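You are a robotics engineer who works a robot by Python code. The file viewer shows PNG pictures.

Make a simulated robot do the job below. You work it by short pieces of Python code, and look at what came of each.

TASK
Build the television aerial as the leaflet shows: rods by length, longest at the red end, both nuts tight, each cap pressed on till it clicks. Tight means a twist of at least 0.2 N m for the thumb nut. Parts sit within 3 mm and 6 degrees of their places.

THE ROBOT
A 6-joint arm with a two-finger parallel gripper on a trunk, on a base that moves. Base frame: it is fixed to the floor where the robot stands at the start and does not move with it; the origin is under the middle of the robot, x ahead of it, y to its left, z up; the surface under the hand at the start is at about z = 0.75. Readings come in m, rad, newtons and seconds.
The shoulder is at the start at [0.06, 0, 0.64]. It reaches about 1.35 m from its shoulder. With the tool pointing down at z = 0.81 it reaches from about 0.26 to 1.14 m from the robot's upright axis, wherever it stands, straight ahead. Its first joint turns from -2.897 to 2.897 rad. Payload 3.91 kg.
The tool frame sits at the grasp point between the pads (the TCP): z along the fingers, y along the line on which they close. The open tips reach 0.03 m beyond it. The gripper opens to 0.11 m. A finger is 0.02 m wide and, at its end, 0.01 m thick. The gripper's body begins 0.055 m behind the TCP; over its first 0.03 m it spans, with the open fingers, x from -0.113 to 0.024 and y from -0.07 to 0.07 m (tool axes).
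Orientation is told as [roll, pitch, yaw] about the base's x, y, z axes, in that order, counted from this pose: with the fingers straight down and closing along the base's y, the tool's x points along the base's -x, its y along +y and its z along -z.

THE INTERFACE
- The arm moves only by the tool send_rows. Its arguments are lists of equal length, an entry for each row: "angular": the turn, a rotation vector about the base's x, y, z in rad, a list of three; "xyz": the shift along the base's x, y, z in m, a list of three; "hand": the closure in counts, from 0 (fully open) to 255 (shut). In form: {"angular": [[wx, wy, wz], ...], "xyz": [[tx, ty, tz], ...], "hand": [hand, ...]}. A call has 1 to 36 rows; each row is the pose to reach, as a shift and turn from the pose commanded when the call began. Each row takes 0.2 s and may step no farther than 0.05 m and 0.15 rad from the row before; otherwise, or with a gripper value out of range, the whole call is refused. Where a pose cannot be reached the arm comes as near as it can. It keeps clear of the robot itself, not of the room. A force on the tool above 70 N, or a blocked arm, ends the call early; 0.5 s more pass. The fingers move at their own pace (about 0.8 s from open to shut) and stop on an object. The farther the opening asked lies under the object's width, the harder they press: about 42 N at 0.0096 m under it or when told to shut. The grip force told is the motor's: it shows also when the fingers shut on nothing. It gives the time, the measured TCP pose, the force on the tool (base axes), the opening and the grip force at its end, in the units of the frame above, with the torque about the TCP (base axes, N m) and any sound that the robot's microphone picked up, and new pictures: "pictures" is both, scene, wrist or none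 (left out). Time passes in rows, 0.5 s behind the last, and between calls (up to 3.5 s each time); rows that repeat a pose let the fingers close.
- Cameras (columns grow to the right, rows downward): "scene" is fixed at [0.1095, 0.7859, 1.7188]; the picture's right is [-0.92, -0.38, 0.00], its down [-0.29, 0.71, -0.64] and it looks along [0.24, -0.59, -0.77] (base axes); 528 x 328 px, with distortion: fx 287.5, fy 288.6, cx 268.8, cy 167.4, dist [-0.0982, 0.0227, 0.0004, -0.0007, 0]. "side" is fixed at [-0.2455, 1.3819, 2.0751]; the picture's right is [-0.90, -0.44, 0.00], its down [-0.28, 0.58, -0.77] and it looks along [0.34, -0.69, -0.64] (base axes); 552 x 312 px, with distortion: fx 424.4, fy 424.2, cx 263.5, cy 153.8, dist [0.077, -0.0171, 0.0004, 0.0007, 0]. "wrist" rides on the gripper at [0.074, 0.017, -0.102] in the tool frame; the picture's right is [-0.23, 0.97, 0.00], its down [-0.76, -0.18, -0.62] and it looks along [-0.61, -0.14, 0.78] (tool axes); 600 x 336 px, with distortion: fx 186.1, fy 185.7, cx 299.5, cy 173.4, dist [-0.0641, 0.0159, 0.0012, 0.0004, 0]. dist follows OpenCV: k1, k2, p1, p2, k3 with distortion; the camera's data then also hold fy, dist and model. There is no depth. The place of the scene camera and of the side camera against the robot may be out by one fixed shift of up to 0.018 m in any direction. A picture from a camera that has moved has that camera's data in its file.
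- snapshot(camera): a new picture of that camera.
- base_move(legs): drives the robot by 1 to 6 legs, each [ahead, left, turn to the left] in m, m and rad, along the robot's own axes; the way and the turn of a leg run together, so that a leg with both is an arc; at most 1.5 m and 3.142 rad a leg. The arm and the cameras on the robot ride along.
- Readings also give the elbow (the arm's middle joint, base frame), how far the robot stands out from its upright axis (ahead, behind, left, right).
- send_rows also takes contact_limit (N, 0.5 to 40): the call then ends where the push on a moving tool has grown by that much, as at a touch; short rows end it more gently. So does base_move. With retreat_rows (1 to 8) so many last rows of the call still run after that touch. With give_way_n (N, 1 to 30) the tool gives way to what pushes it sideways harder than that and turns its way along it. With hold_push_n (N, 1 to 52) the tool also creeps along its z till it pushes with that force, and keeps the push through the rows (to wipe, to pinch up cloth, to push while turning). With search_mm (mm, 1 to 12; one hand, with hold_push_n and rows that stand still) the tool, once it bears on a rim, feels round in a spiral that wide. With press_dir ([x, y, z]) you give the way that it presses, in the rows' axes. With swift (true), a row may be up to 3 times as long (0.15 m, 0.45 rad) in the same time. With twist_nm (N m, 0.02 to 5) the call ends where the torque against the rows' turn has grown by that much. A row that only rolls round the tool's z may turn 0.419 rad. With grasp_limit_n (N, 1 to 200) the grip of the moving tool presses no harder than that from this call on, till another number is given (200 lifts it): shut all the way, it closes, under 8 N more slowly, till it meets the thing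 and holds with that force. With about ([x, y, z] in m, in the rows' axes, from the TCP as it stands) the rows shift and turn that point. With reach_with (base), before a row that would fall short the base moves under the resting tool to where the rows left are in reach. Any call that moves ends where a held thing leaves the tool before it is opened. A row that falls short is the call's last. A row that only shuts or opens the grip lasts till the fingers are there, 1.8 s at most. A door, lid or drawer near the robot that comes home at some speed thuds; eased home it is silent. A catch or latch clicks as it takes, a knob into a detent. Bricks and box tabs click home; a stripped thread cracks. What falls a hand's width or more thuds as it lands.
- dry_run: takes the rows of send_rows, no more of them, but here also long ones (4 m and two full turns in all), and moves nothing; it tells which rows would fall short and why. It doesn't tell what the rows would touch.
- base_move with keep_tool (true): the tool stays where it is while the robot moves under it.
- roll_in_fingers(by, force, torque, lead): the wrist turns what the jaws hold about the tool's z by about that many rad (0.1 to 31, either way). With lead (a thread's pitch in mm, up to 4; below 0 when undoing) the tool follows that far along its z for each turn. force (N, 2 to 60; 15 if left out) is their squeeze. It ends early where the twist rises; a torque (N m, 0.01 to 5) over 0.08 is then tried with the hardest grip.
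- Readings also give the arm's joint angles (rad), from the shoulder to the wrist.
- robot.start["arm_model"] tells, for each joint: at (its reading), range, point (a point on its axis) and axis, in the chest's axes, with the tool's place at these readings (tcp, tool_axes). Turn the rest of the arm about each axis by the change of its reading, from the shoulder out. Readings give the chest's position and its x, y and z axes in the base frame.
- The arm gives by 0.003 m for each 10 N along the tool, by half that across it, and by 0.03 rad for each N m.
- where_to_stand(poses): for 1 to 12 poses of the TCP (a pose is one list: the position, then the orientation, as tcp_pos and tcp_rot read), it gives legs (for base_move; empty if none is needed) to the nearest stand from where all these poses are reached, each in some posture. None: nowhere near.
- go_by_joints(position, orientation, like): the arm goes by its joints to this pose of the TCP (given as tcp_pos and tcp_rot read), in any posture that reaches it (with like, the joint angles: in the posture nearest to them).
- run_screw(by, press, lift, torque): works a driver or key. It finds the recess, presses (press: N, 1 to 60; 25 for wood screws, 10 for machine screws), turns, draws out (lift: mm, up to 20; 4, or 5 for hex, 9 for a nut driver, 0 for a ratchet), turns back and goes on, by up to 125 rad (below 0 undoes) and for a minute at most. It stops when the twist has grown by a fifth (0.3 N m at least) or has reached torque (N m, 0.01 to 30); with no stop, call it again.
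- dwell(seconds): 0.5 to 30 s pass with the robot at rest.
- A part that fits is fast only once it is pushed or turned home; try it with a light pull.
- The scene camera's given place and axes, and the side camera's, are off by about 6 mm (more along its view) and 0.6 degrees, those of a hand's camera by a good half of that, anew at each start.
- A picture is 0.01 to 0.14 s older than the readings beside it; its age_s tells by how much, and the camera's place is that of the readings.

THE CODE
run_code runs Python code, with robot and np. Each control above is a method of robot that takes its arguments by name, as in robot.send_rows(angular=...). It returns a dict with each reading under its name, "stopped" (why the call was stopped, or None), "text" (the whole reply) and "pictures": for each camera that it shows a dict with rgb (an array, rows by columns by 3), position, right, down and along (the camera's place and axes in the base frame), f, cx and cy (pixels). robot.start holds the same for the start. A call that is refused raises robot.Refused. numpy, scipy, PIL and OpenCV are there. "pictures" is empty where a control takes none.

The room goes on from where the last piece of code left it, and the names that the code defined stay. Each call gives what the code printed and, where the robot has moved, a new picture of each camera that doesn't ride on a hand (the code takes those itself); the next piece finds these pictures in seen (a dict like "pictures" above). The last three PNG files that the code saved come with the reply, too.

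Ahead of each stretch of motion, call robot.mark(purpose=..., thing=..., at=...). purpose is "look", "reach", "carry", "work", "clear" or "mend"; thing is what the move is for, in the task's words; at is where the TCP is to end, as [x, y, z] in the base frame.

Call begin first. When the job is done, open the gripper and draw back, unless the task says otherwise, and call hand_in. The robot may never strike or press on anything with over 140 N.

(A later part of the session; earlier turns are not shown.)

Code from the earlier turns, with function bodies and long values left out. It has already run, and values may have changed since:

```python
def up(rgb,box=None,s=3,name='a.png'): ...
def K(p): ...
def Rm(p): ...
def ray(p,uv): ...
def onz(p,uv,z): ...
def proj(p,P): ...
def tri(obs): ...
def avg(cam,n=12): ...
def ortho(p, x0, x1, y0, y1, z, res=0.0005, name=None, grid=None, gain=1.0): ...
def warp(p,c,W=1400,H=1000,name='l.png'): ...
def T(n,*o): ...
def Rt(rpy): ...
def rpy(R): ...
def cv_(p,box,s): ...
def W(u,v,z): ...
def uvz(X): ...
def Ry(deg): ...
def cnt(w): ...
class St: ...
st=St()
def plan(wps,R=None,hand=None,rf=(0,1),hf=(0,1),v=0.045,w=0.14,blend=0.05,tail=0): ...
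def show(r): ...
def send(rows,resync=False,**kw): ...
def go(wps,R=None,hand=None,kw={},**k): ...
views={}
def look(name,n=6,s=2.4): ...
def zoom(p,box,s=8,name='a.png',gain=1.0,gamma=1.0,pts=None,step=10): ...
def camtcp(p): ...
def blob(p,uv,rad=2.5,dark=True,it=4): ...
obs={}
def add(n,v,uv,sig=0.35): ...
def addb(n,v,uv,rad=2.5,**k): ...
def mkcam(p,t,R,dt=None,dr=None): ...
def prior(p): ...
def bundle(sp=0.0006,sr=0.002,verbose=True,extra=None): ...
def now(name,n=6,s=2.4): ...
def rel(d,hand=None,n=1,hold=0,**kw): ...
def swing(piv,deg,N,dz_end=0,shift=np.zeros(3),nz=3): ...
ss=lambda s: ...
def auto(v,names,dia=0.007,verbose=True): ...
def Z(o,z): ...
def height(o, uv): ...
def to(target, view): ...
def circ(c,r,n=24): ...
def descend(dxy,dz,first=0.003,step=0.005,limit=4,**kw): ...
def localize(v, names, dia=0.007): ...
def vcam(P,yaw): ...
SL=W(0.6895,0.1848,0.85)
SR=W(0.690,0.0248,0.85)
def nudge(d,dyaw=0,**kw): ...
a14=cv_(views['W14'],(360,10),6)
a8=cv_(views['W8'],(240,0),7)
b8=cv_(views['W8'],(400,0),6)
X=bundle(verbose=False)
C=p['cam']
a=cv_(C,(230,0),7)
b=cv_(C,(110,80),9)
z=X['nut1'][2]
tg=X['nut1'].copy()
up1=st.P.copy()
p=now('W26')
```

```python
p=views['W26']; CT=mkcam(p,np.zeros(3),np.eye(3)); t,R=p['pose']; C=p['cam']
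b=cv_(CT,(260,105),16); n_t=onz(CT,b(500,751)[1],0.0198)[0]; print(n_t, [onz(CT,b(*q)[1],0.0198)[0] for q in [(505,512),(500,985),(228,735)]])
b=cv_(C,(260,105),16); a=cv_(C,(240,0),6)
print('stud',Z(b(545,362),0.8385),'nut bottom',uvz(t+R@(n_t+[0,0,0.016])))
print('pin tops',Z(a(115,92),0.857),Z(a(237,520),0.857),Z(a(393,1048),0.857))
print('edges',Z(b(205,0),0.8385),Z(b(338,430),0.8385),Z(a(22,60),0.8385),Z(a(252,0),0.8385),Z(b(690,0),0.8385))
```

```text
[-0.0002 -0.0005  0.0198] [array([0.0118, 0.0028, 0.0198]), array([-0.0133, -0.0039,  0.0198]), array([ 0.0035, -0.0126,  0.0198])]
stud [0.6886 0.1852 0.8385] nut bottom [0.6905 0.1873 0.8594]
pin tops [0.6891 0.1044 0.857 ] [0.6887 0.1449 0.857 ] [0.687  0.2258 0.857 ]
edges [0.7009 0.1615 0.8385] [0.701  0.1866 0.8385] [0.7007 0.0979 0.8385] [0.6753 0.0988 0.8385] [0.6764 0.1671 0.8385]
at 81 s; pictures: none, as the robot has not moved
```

```python
r=descend(W(-0.0016,-0.0022,0),0.022,first=0.004,step=0.002,limit=6)
p=now('W27'); localize('W27',['hubE','hubB']); t,R=p['pose']; print('nut bottom',uvz(t+R@(n_t+[0,0,0.016])))
```

```text
t 82.9 stop stopped in row 7: the force on the tool changed by as much as was asked; the commanded pose now lies on the row's line, as far along as the tool got | uvz [0.6884 0.1836 0.8879] rpy [-0.002, 0.002, 1.33] | read-cmd mm [ 0.5  1.  12.9] | F [1.3, -1.3, 0.4] T [-0.02, -0.03, -0.01] w 0.026 g 42.2
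   >> joints allow a turn about the tool's z of: [4.363, -1.571]
   >> stopped in row 7: the force on the tool changed by as much as was asked; the commanded pose now lies on the row's line, as far along as the tool got
W27 settled uvz [0.6871 0.1841 0.8863] rpy [-0.0023  0.002   1.3252] -cmd mm [-1.4  0.5 -1.6] rot mrad [-0.1 -0.2 -4.8]
loc W27 [0.6869 0.1839 0.8862] [-0.2 -0.1 -0.1 -0.2 -0.3  0.4] res [ 0.1  0.1 -0.1 -0.2]
nut bottom [0.6875 0.184  0.8504]
at 83 s; pictures: scene, side, w.png
```

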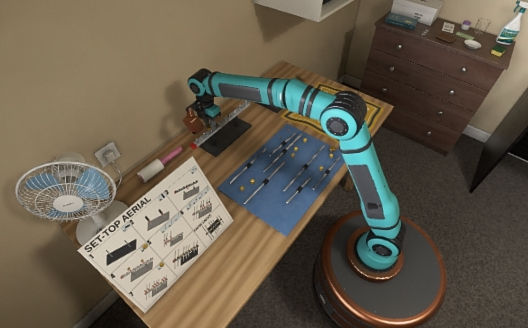

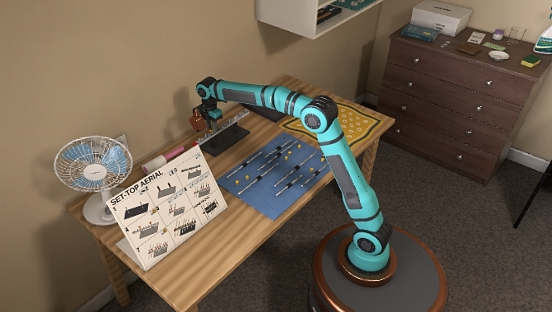

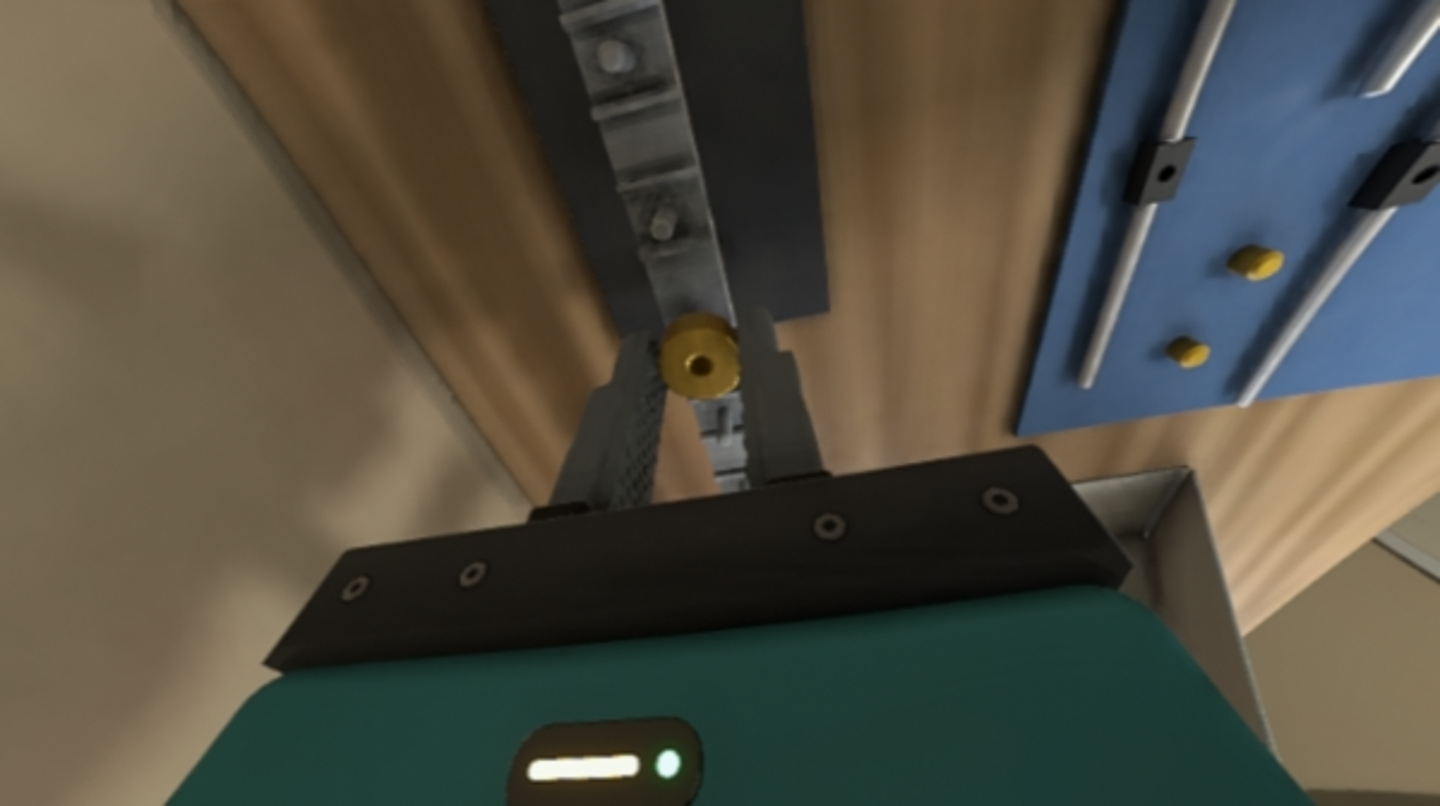

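```python
robot.mark(purpose='work',thing='first thumb nut: screw it down tight',at=(SL*[1,1,0]+[0,0,0.874]).tolist())
r=rel(W(0.0011,0.0004,0),None,1,4,hold_push_n=5,resync=True)
p=now('W28'); localize('W28',['hubE','hubB']); t,R=p['pose']; print('nut bottom',uvz(t+R@(n_t+[0,0,0.016])))
```

```text
t 84.1 stop None | uvz [0.6887 0.1836 0.8875] rpy [-0.003, 0.002, 1.329] | read-cmd mm [-0.8 -0.4 -0.4] | F [0.4, -2.8, 4.7] T [-0.08, -0.01, -0.01] w 0.026 g 42.0
   >> mean force: [-0.09, -1.97, 4.01]
   >> joints allow a turn about the tool's z of: [4.363, -1.571]
W28 settled uvz [0.6875 0.1841 0.8859] rpy [-0.0025  0.0038  1.325 ] -cmd mm [-1.3  0.5 -1.6] rot mrad [-1.7  0.9 -4. ]
loc W28 [0.6856 0.1835 0.8832] [-1.9 -0.2 -2.7 -3.5 -6.7  6.9] res [ 1.6  3.1 -1.3 -3.5]
nut bottom [0.6865 0.1834 0.8475]
at 84 s; pictures: scene, side, w.png
```

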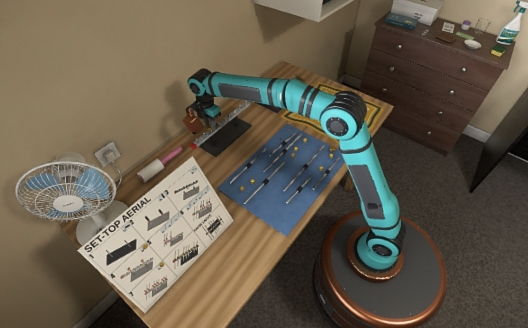

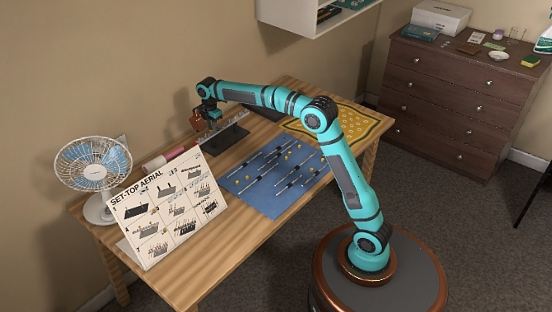

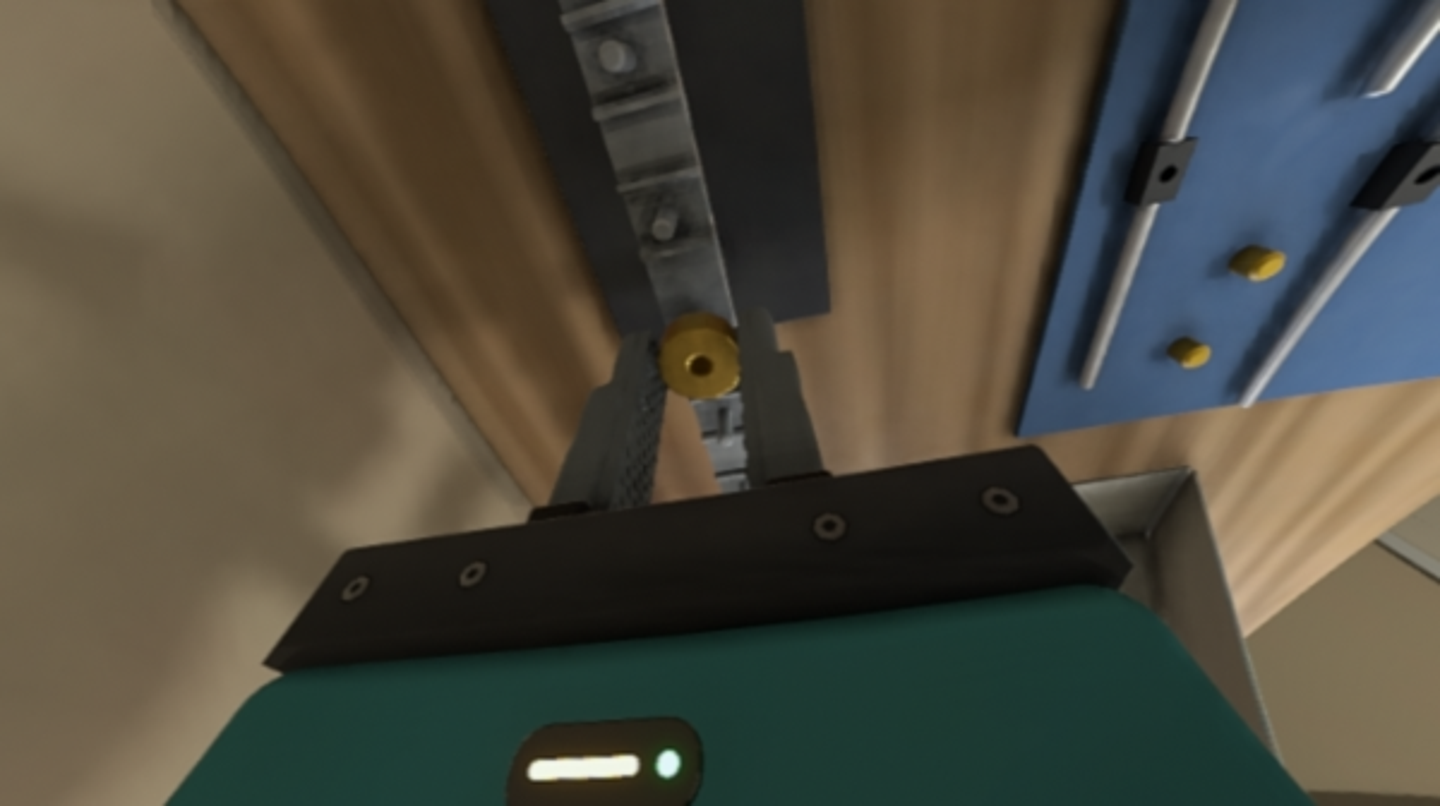

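```python
for v_ in ('W27','W28'): obs['hubB'].pop(v_,None)
def turn(a,step=0.38,d=np.zeros(3),hand=None,dz=0,**kw):
    n=int(np.ceil(abs(a)/step))+1
    w_=np.r_[0.5,np.ones(n-2),0.5]; s=np.cumsum(w_)/w_.sum()
    h=st.hand if hand is None else hand
    return send(dict(angular=[[0,0,float(-a*q)] for q in s],xyz=[(np.array(d)+[0,0,dz*q]).tolist() for q in s],hand=[h]*n),**kw)
r=turn(4.2,0.33,d=W(0,-0.0004,0),hold_push_n=5,twist_nm=0.15,resync=True)
p=now('W29')
```

```text
t 88.0 stop None | uvz [0.69   0.184  0.8797] rpy [0.0, 0.005, -2.87] | read-cmd mm [ 1.2  0.8 -7.8] | F [6.0, -0.9, 4.7] T [0.0, -0.04, 0.03] w 0.026 g 42.2
   >> joints allow a turn about the tool's z of: [0.175, -5.76]
W29 settled uvz [0.6884 0.1834 0.8787] rpy [-0.0003  0.004  -2.8722] -cmd mm [-1.6 -0.6 -1. ] rot mrad [ 0.   1.  -2.2]
at 88 s; pictures: scene, side, w.png
```

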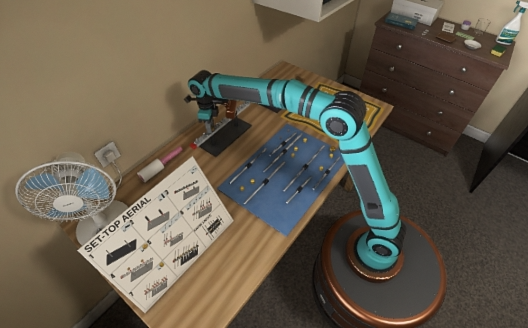

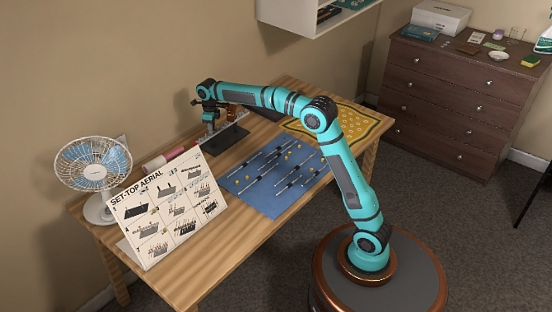

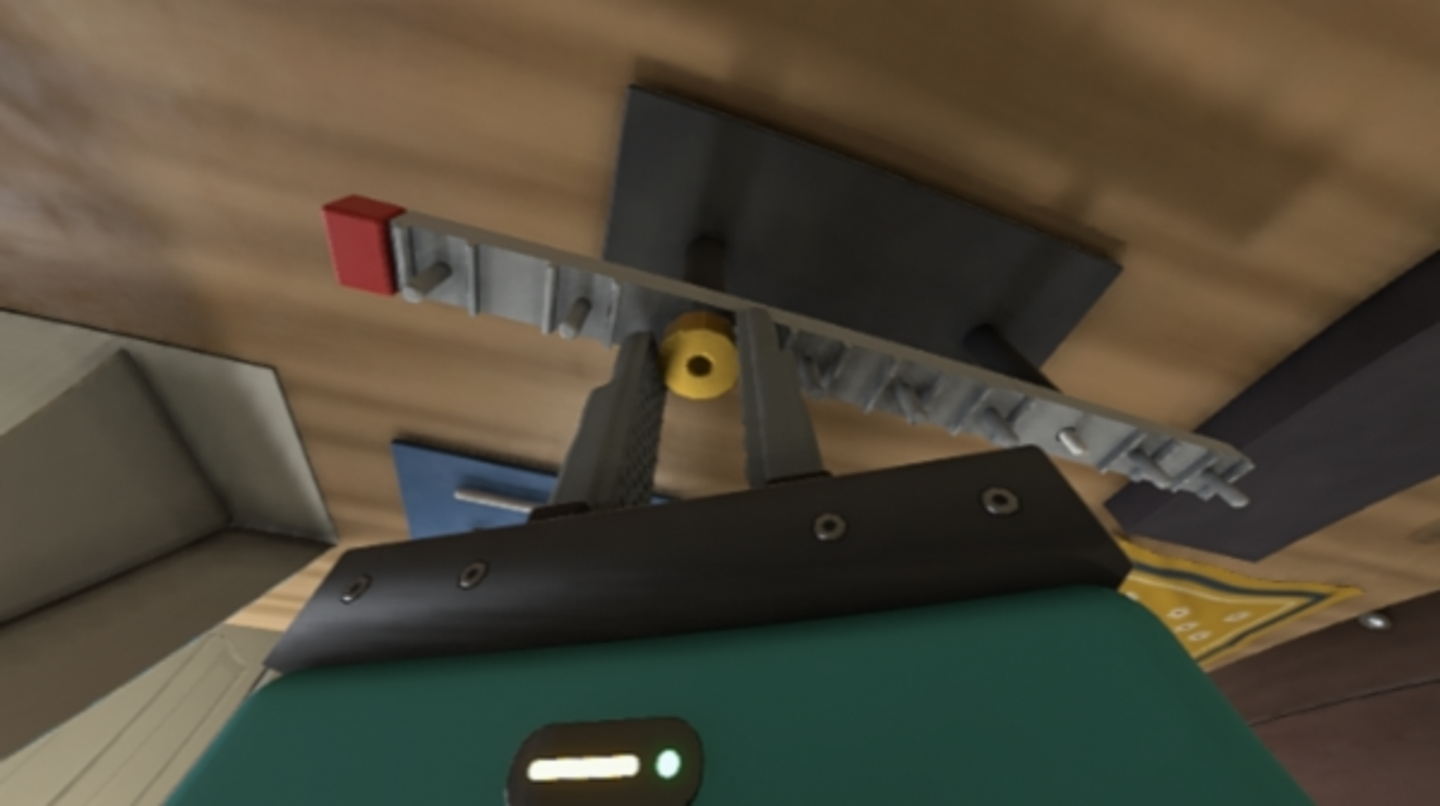

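```python
r=rel(W(0.001,0,0.0005),None,1,2)
def sync(r):
    st.r=r; st.P=np.array(r['tcp_pos']); st.R=Rt(r['tcp_rot']); st.hand=cnt(r['gripper_width']); show(r)
r=robot.roll_in_fingers(by=31,force=15,torque=0.3,lead=1.0); sync(r); print(r['joint angles'])
p=now('W30')
```

```text
t 88.6 stop None | uvz [0.69   0.184  0.8797] rpy [0.0, 0.005, -2.872] | read-cmd mm [-1.   0.  -0.5] | F [3.1, -1.3, 2.0] T [0.01, -0.03, 0.03] w 0.026 g 42.3
   >> mean force: [3.15, -0.41, 3.45]
   >> joints allow a turn about the tool's z of: [0.175, -5.76]
t 156.9 stop None | uvz [0.6888 0.1842 0.8771] rpy [0.004, 0.016, -2.694] | read-cmd mm [0. 0. 0.] | F [0.2, 0.6, 0.0] T [0.0, -0.01, -0.01] w 0.0414 g 0.0
   >> mean force: [0.4, 0.26, -0.22]
   >> fingers rolled: 18.675
   >> strokes: 7
[0.103, 0.443, 0.0, 1.335, 0.003, 1.342, 2.588]
W30 settled uvz [0.688  0.1847 0.8774] rpy [ 0.0049  0.0148 -2.6963] -cmd mm [-0.8  0.5  0.3] rot mrad [-1.3  0.7 -2.4]
at 157 s; pictures: scene, side, w.png
```

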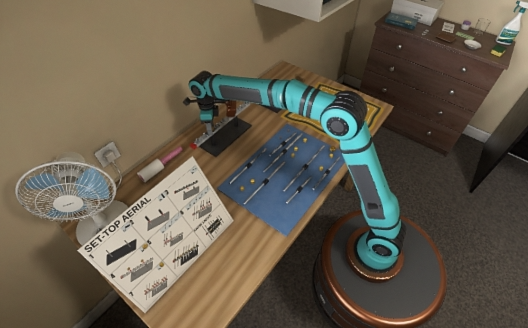

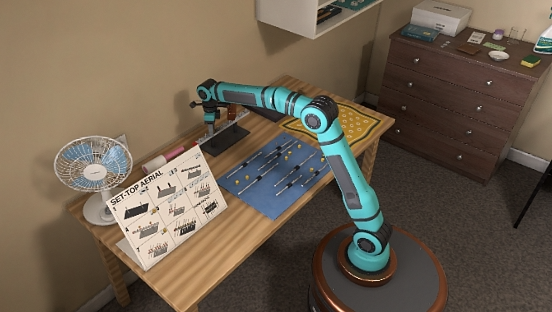

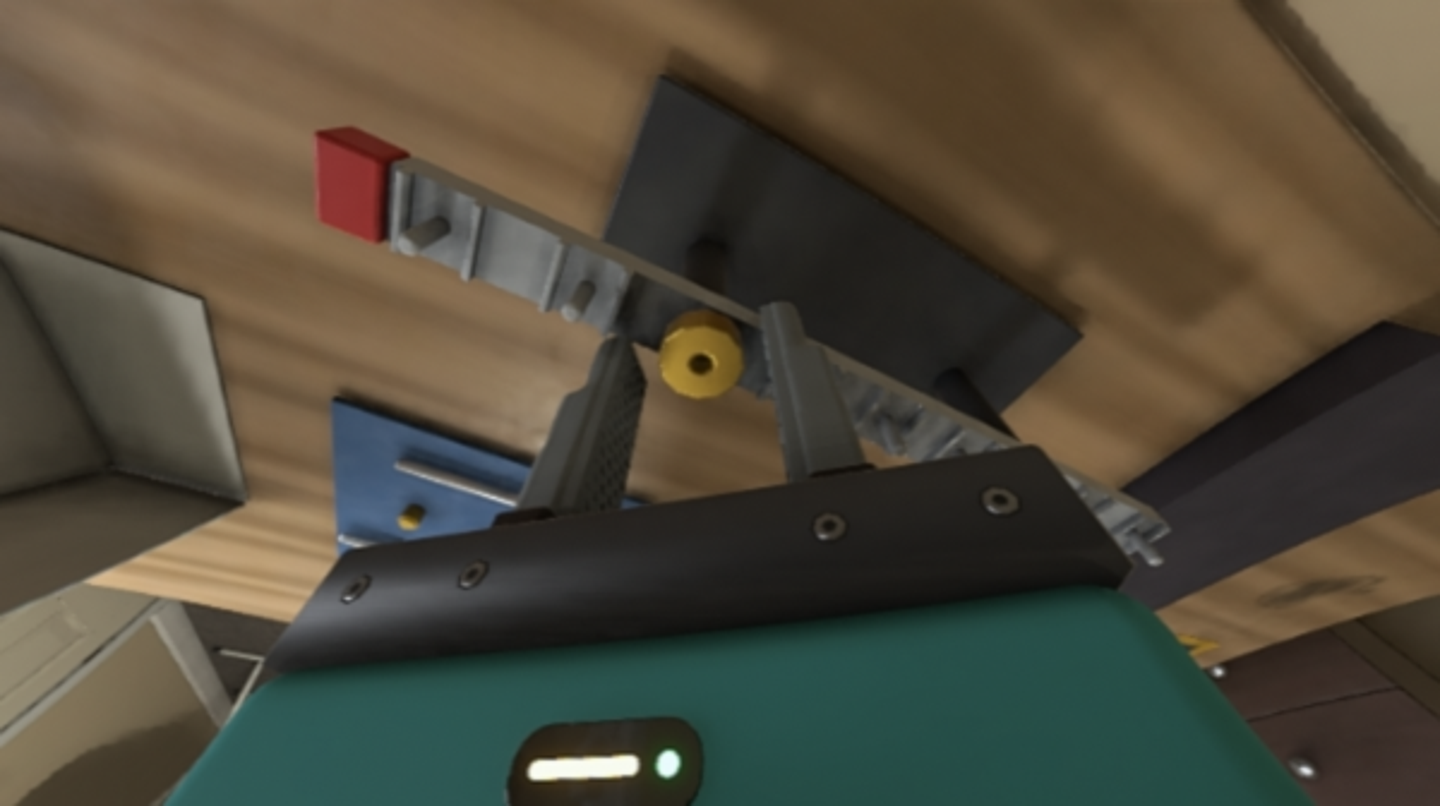

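```python
print(r['text'])
for v_ in ('W29','W30'):
    zoom(views[v_],(260,105,320,175),16,v_+'.png',1.2,0.7)
```

```text
time_s: 156.9
tcp_pos: [0.7129, 0.0121, 0.8771]
tcp_rot: [0.004, 0.016, -2.694]
contact_force: [0.2, 0.6, 0.0]
mean force: [0.4, 0.26, -0.22]
torque: [0.0, -0.01, -0.01]
gripper_width: 0.0414
grip_force: 0.0
joint angles: [0.103, 0.443, 0.0, 1.335, 0.003, 1.342, 2.588]
elbow: [0.163, 0.0656, 1.1531]
robot x, y, heading: [-0.1921, 0.0978, -0.001]
stands out: [1.001, 0.304, 0.305, 0.305]
chest position: [-0.1288, 0.0988, 0.6402]
chest axes: [[1.0, -0.0013, -0.0051], [0.0013, 1.0, 0.0004], [0.0051, -0.0004, 1.0]]
fingers rolled: 18.675
strokes: 7
at 157 s; pictures: W29.png, W30.png
```

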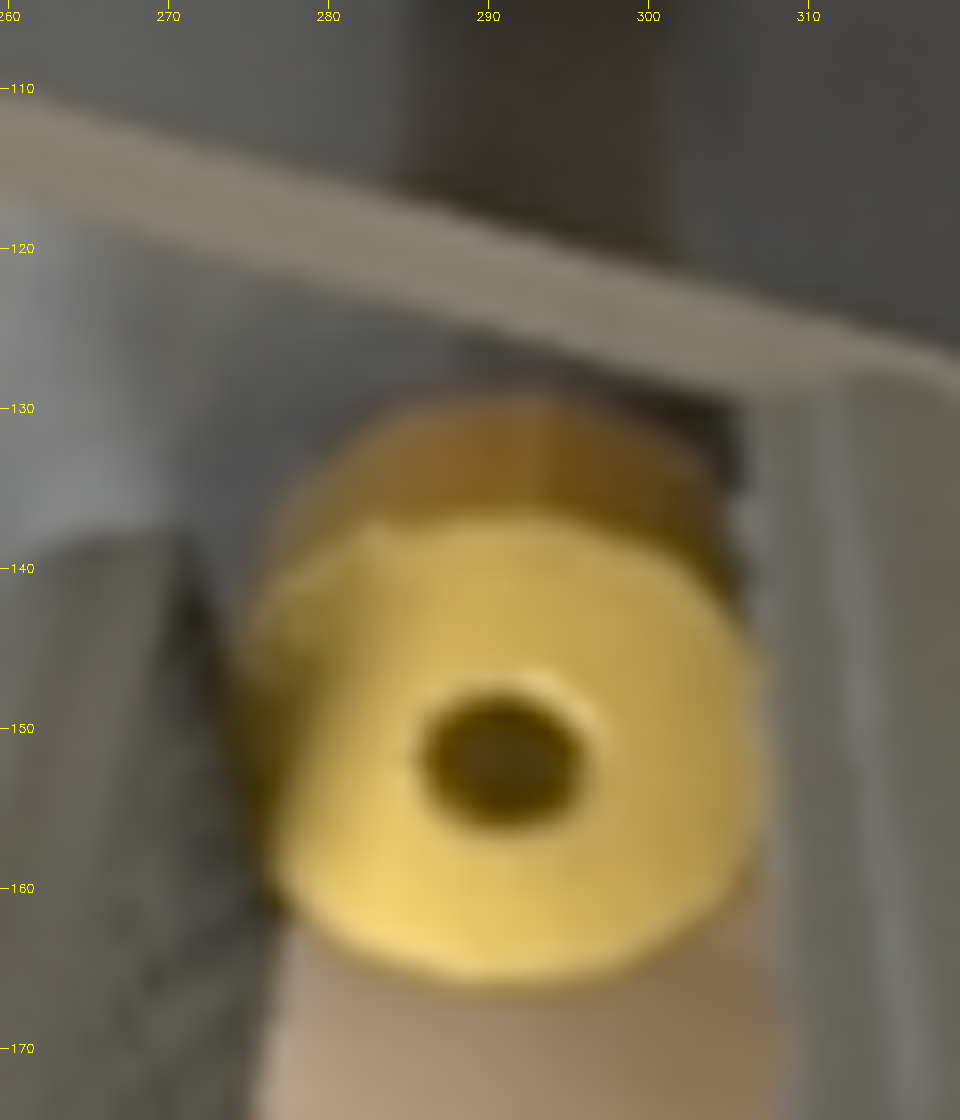

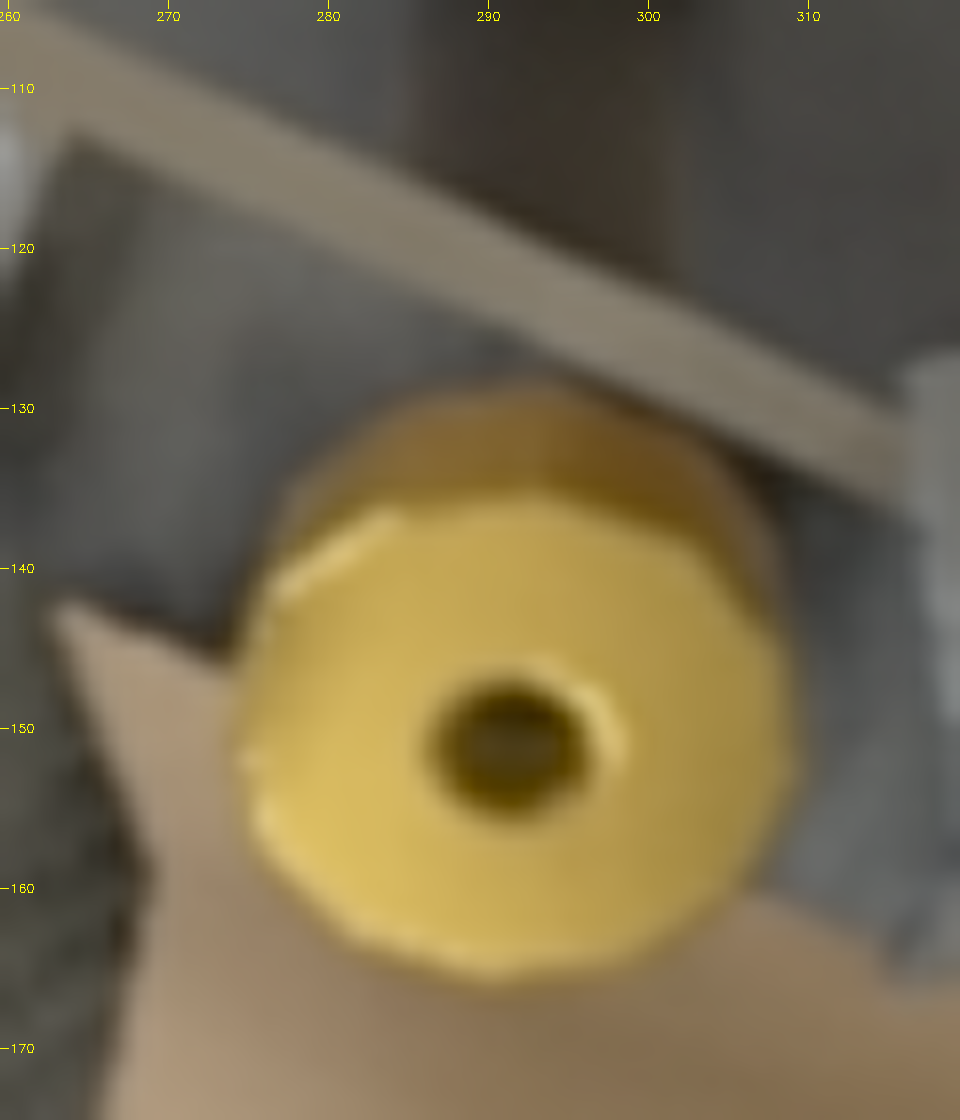

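```python
r=robot.roll_in_fingers(by=18,force=15,torque=0.3,lead=1.0); sync(r); print(r['joint angles'])
p=now('W31')
```

```text
t 198.7 stop the twist at the wrist rose to the torque asked for | uvz [0.6898 0.1828 0.8756] rpy [0.005, -0.013, -0.783] | read-cmd mm [0. 0. 0.] | F [0.3, 0.5, 0.3] T [-0.01, 0.0, -0.02] w 0.0414 g 0.0
   >> mean force: [0.35, -0.02, 0.35]
   >> fingers rolled: 5.271
   >> strokes: 5
   >> stopped: the twist at the wrist rose to the torque asked for
[0.103, 0.445, 0.0, 1.335, -0.005, 1.342, 0.679]
W31 settled uvz [0.6892 0.1838 0.8764] rpy [ 0.0042 -0.0155 -0.7845] -cmd mm [-0.5  1.   0.8] rot mrad [-2.3 -1.2 -1.5]
at 199 s; pictures: scene, side, w.png
```

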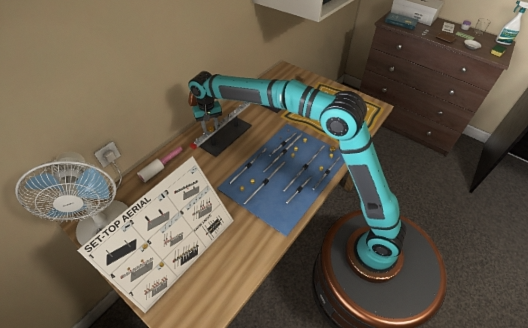

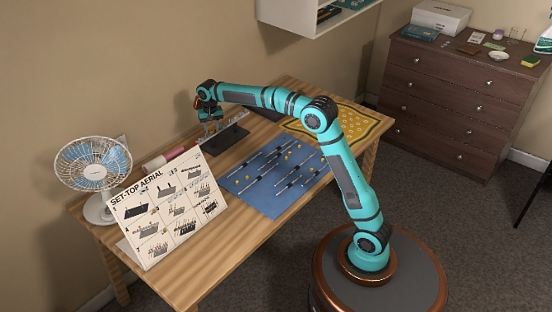

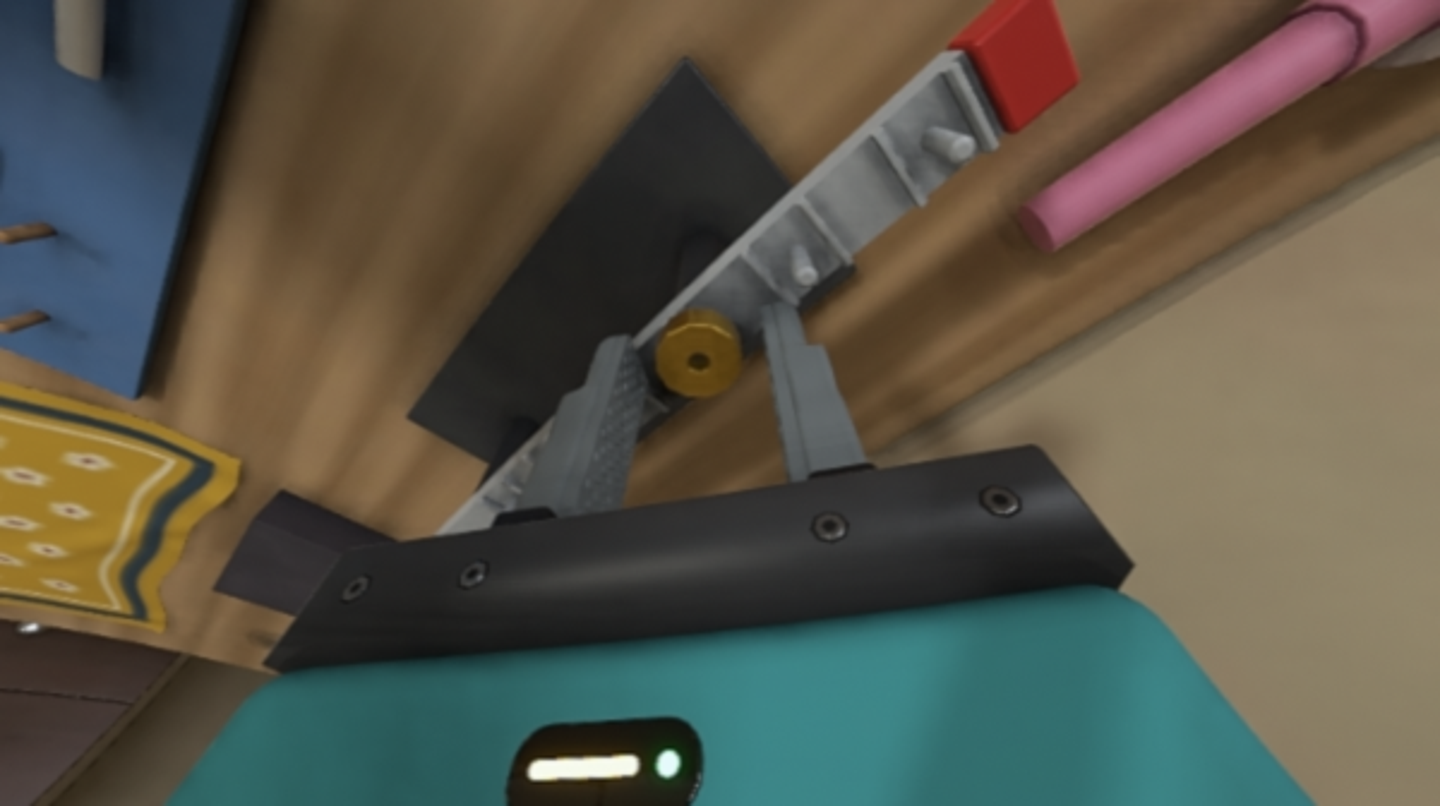

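```python
robot.mark(purpose='reach',thing='second thumb nut',at=(X['nut2']*[1,1,0]+[0,0,0.792]).tolist())
up1=st.P.copy(); up1[2]=0.935
rows=plan([up1,W(0.26,-0.09,0.90),X['nut2']*[1,1,0]+[0,0,0.83]],Ry(85),blend=0.04,rf=(0.07,0.9))
r=send(rows)
p=now('W32')
C=p['cam']
zoom(p,(260,95,330,160),14,'a.png',1.2,0.8,pts=np.r_[proj(C,circ(X['nut2'],0.013)),proj(C,X['nut2'])]);
```

```text
t 203.4 stop None | uvz [ 0.2272 -0.1128  0.8304] rpy [-0.002, -0.003, 1.484] | read-cmd mm [-0.7  1.3  0.4] | F [0.4, 0.2, 0.1] T [0.0, 0.0, -0.01] w 0.0414 g 0.0
   >> joints allow a turn about the tool's z of: [5.061, -0.698]
W32 settled uvz [ 0.2264 -0.1126  0.8313] rpy [-0.0022 -0.0055  1.4824] -cmd mm [-1.5  1.5  1.3] rot mrad [ 5.3 -2.7 -1.1]
at 203 s; pictures: scene, side, w.png, a.png
```

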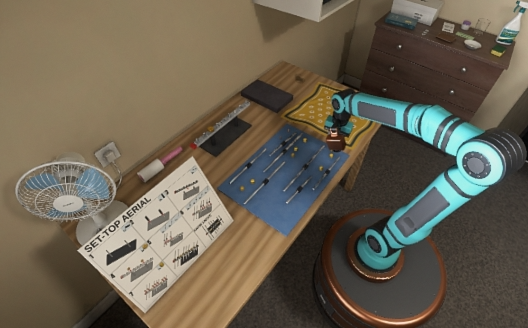

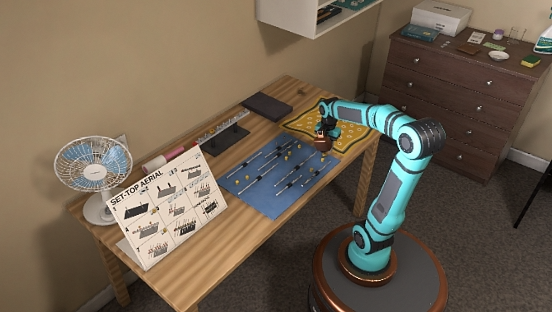

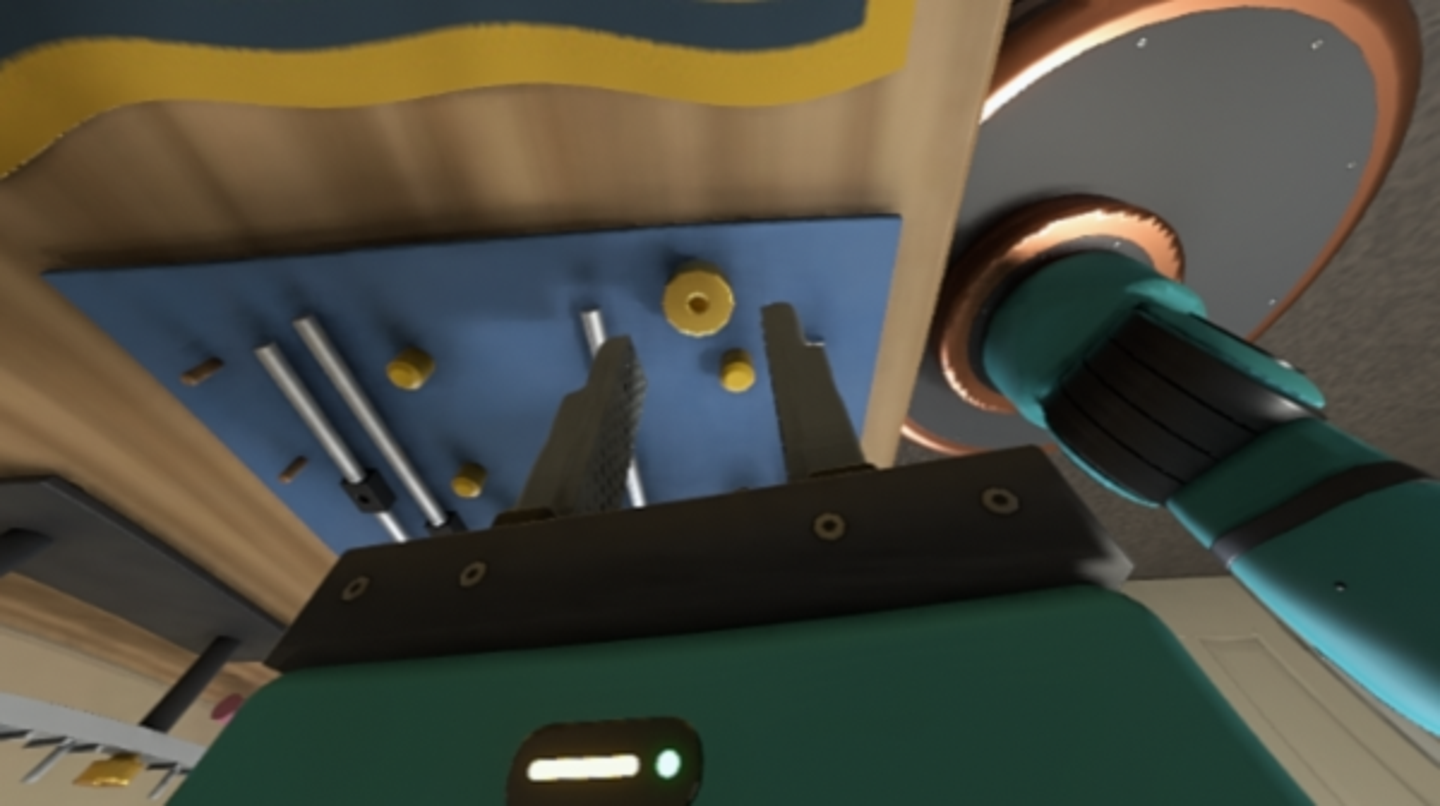

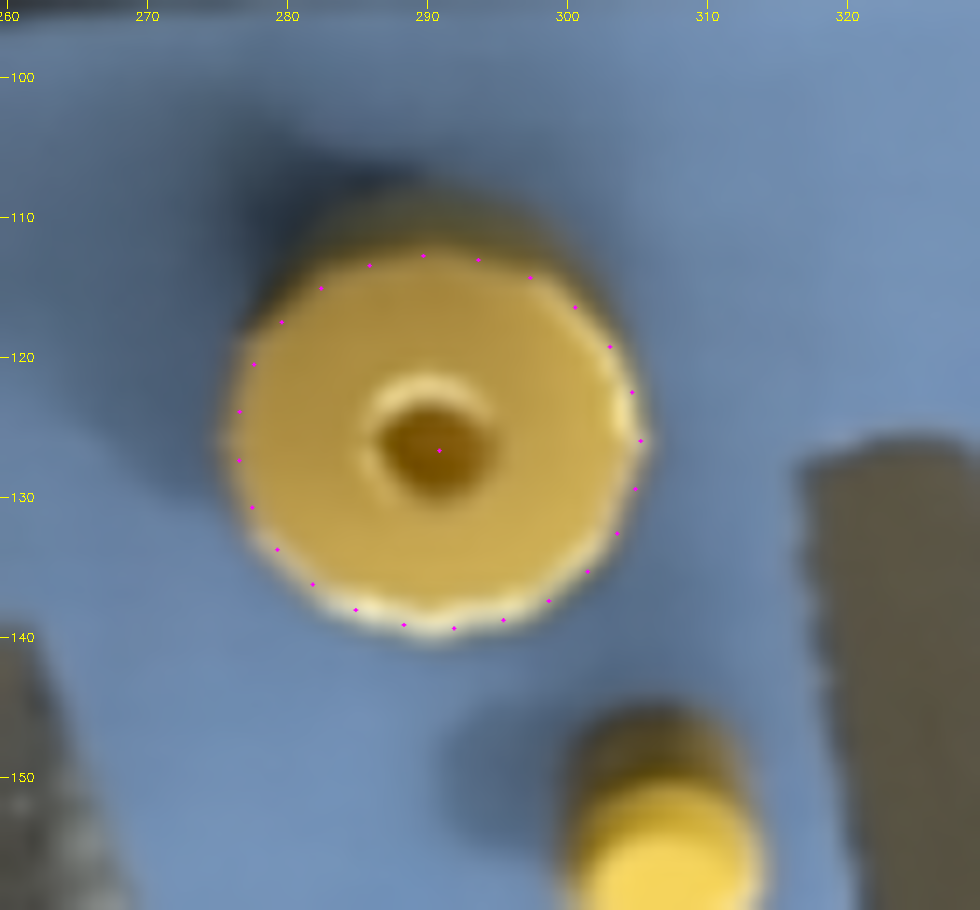

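```python
tg=X['nut2']+W(0.0003,-0.0004,0); tg[2]=0.7915
r=go([to(tg,'W32')],v=0.025)
r=rel([0,0,0],255,1,1)
p=now('W33')
robot.mark(purpose='carry',thing='second thumb nut onto the right stud',at=(SR*[1,1,0]+[0,0,0.886]).tolist())
up1=st.P.copy(); up1[2]=0.90
r=go([up1,SR*[1,1,0]+[0,0,0.925],SR*[1,1,0]+[0,0,0.896]],Ry(85),blend=0.06)
p=now('W34')
zoom(p,(240,0,340,200),6,'a.png',1.2,0.7);zoom(p,(260,105,320,175),16,'b.png',1.2,0.7);
```

```text
t 204.6 stop None | uvz [ 0.2289 -0.1149  0.7918] rpy [-0.002, -0.003, 1.482] | read-cmd mm [-0.8  1.   1.6] | F [0.0, -0.3, -1.0] T [0.03, 0.01, 0.01] w 0.0414 g 0.0
   >> joints allow a turn about the tool's z of: [5.061, -0.698]
t 205.4 stop None | uvz [ 0.2292 -0.1144  0.7914] rpy [0.0, -0.003, 1.482] | read-cmd mm [-0.6  1.6  1.2] | F [0.2, 0.9, 0.2] T [-0.02, 0.01, 0.01] w 0.024 g 41.7
   >> mean force: [-0.01, 0.06, -0.08]
   >> joints allow a turn about the tool's z of: [5.061, -0.698]
W33 settled uvz [ 0.2297 -0.1145  0.7909] rpy [-0.0004 -0.0054  1.481 ] -cmd mm [-0.1  1.4  0.7] rot mrad [ 5.3 -0.8 -2.5]
t 209.2 stop None | uvz [0.6891 0.0248 0.8987] rpy [0.0, -0.003, 1.482] | read-cmd mm [-0.9  0.   2.7] | F [-0.2, -0.6, -1.1] T [0.0, 0.04, -0.01] w 0.024 g 41.4
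   >> joints allow a turn about the tool's z of: [4.712, -1.222]
W34 settled uvz [0.6886 0.0254 0.8976] rpy [-0.0004 -0.0057  1.4804] -cmd mm [-1.4  0.6  1.6] rot mrad [ 5.6 -0.9 -3.1]
at 209 s; pictures: scene, side, w.png, a.png, b.png
```

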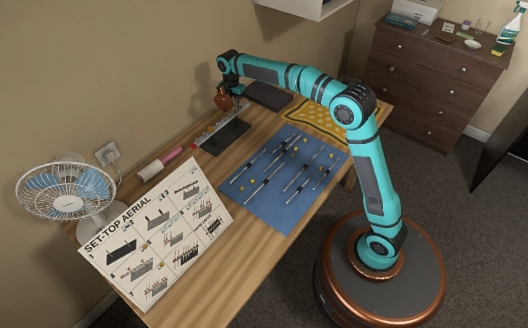

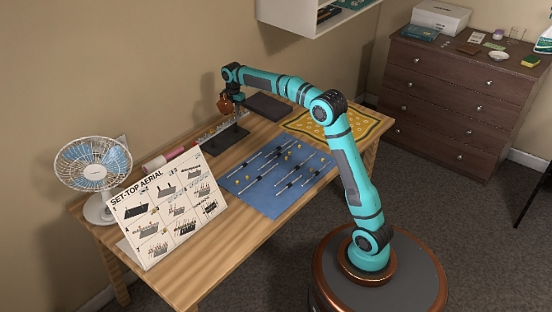

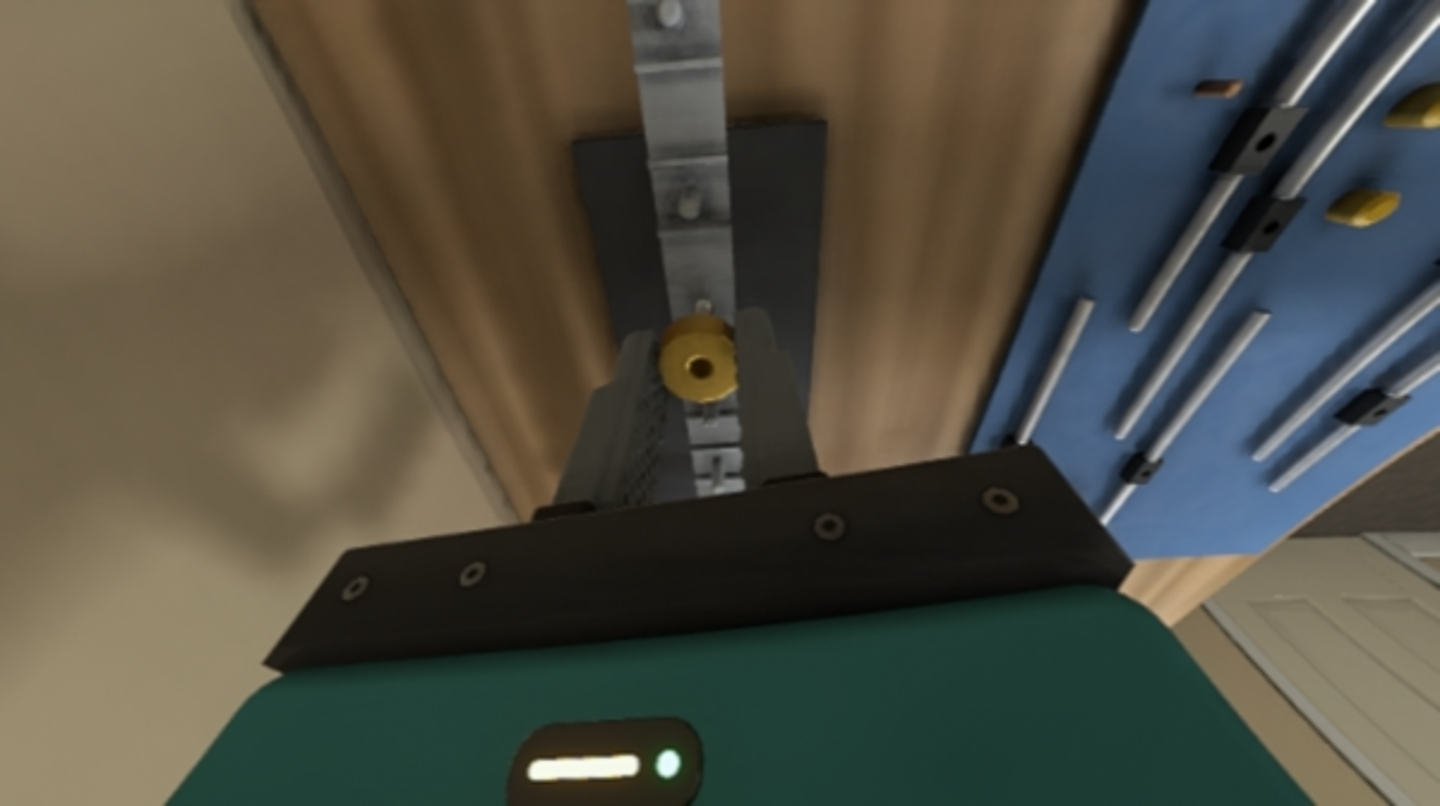

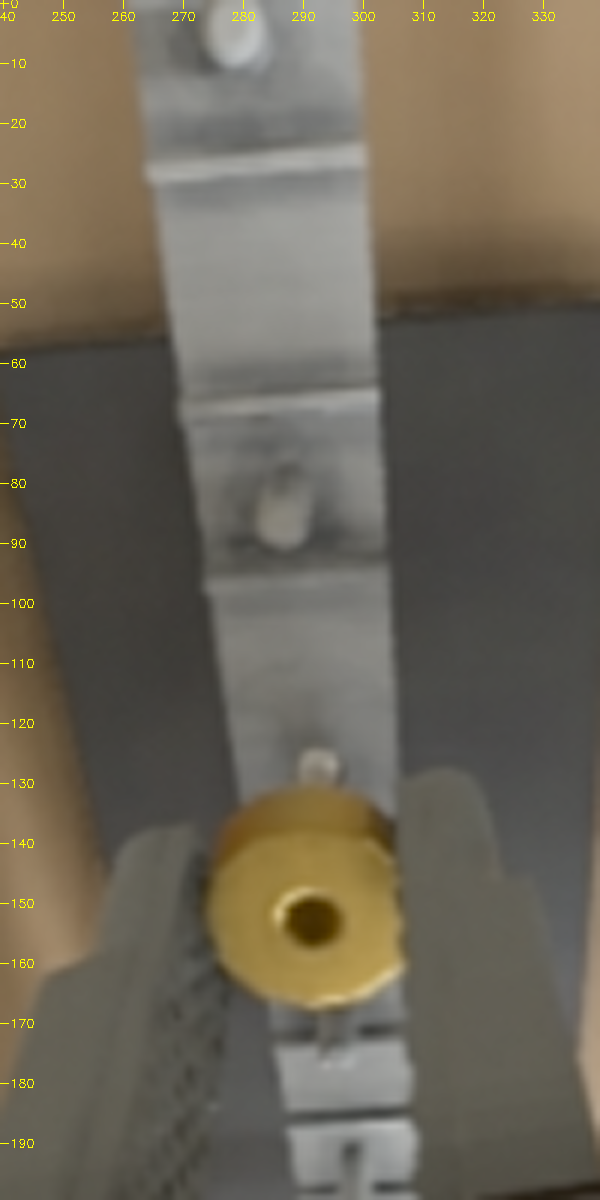

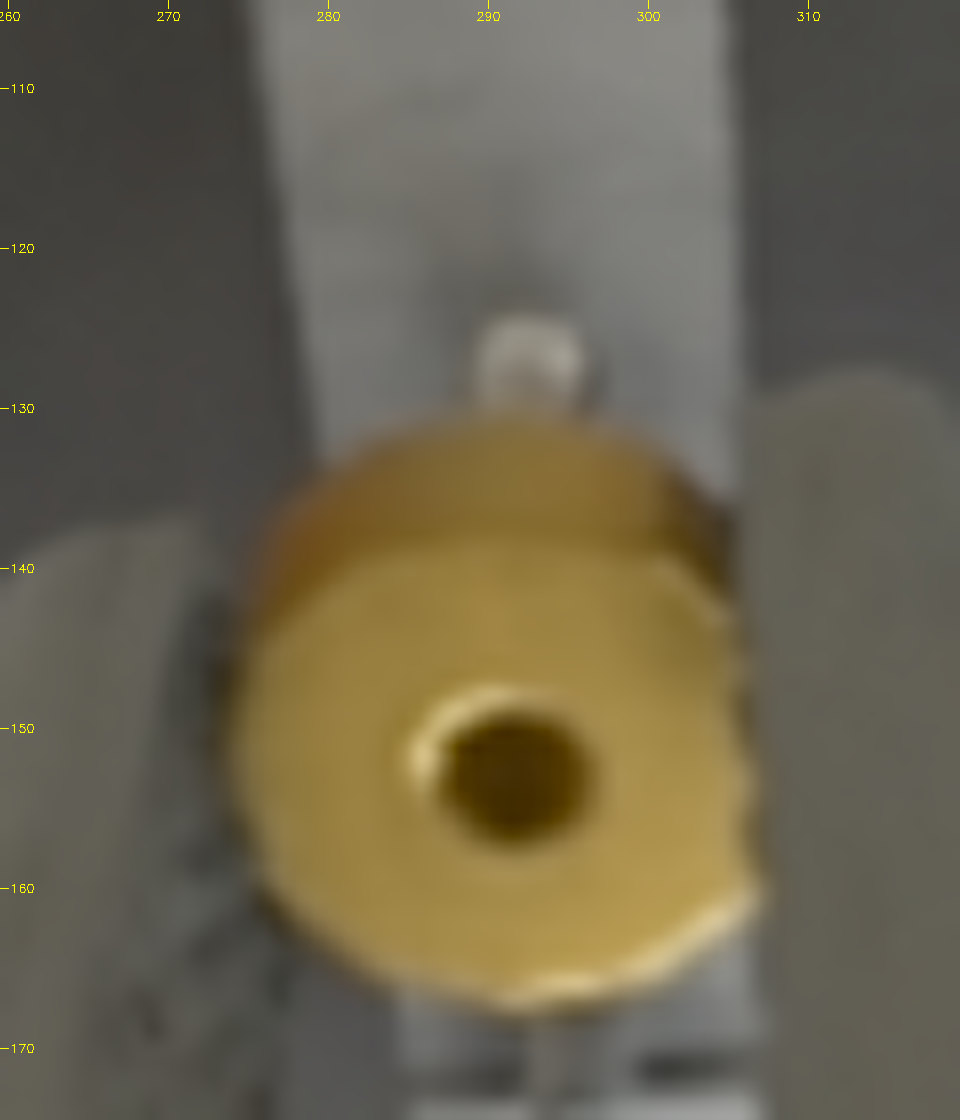

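```python
localize('W34',['hubC','hubD','hubB'])
p=views['W34']; CT=mkcam(p,np.zeros(3),np.eye(3)); t,R=p['pose']; C=p['cam']
b=cv_(CT,(260,105),16); n_t=onz(CT,b(502,768)[1],0.0189)[0]; print(n_t)
b=cv_(C,(260,105),16); a=cv_(C,(240,0),6)
print('stud',Z(b(530,366),0.839),'nut bottom',uvz(t+R@(n_t+[0,0,0.016])))
print('pin tops',Z(a(234,33),0.8575),Z(a(283,521),0.8575))
print('edges',Z(b(250,0),0.839),Z(b(322,440),0.839),Z(a(139,60),0.839),Z(a(362,60),0.839),Z(b(722,0),0.839))
```

```text
loc W34 [0.6891 0.0252 0.8972] [ 0.5 -0.3 -0.3  0.1 -0.6  0.2] res [ 0.  -0.1 -0.1 -0.1  0.   0.1]
[-0.0005 -0.0005  0.0189]
stud [0.689  0.0243 0.839 ] nut bottom [0.6895 0.026  0.8623]
pin tops [ 0.6891 -0.06    0.8575] [ 0.6891 -0.0156  0.8575]
edges [0.7018 0.0025 0.839 ] [0.7013 0.028  0.839 ] [ 0.7009 -0.06    0.839 ] [ 0.677  -0.0583  0.839 ] [0.6772 0.0043 0.839 ]
at 209 s; pictures: none, as the robot has not moved
```

```python
r=descend(W(0.0001,-0.0014,0),0.021,first=0.005,step=0.002,limit=6)
p=now('W35'); localize('W35',['hubC','hubD','hubB']); t,R=p['pose']; print('nut bottom',uvz(t+R@(n_t+[0,0,0.016])))
```

```text
t 211.6 stop stopped in row 10: the force on the tool changed by as much as was asked; the commanded pose now lies on the row's line, as far along as the tool got | uvz [0.6885 0.0235 0.8799] rpy [0.003, -0.003, 1.483] | read-cmd mm [-1.6  0.1  4.9] | F [-2.2, -0.2, -1.4] T [-0.04, 0.0, 0.0] w 0.024 g 42.7
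   >> joints allow a turn about the tool's z of: [4.712, -1.222]
   >> stopped in row 10: the force on the tool changed by as much as was asked; the commanded pose now lies on the row's line, as far along as the tool got
W35 settled uvz [0.6891 0.0243 0.88  ] rpy [ 0.0016 -0.006   1.4795] -cmd mm [0.6 0.8 0.1] rot mrad [ 2.9 -1.7 -3.5]
loc W35 [0.6903 0.0232 0.8801] [ 1.  -1.4  0.1  8.  -0.4  6.2] res [-1.  -0.8 -0.5 -0.6  2.3  2.1]
nut bottom [0.6906 0.0243 0.8452]
at 212 s; pictures: scene, side, w.png
```

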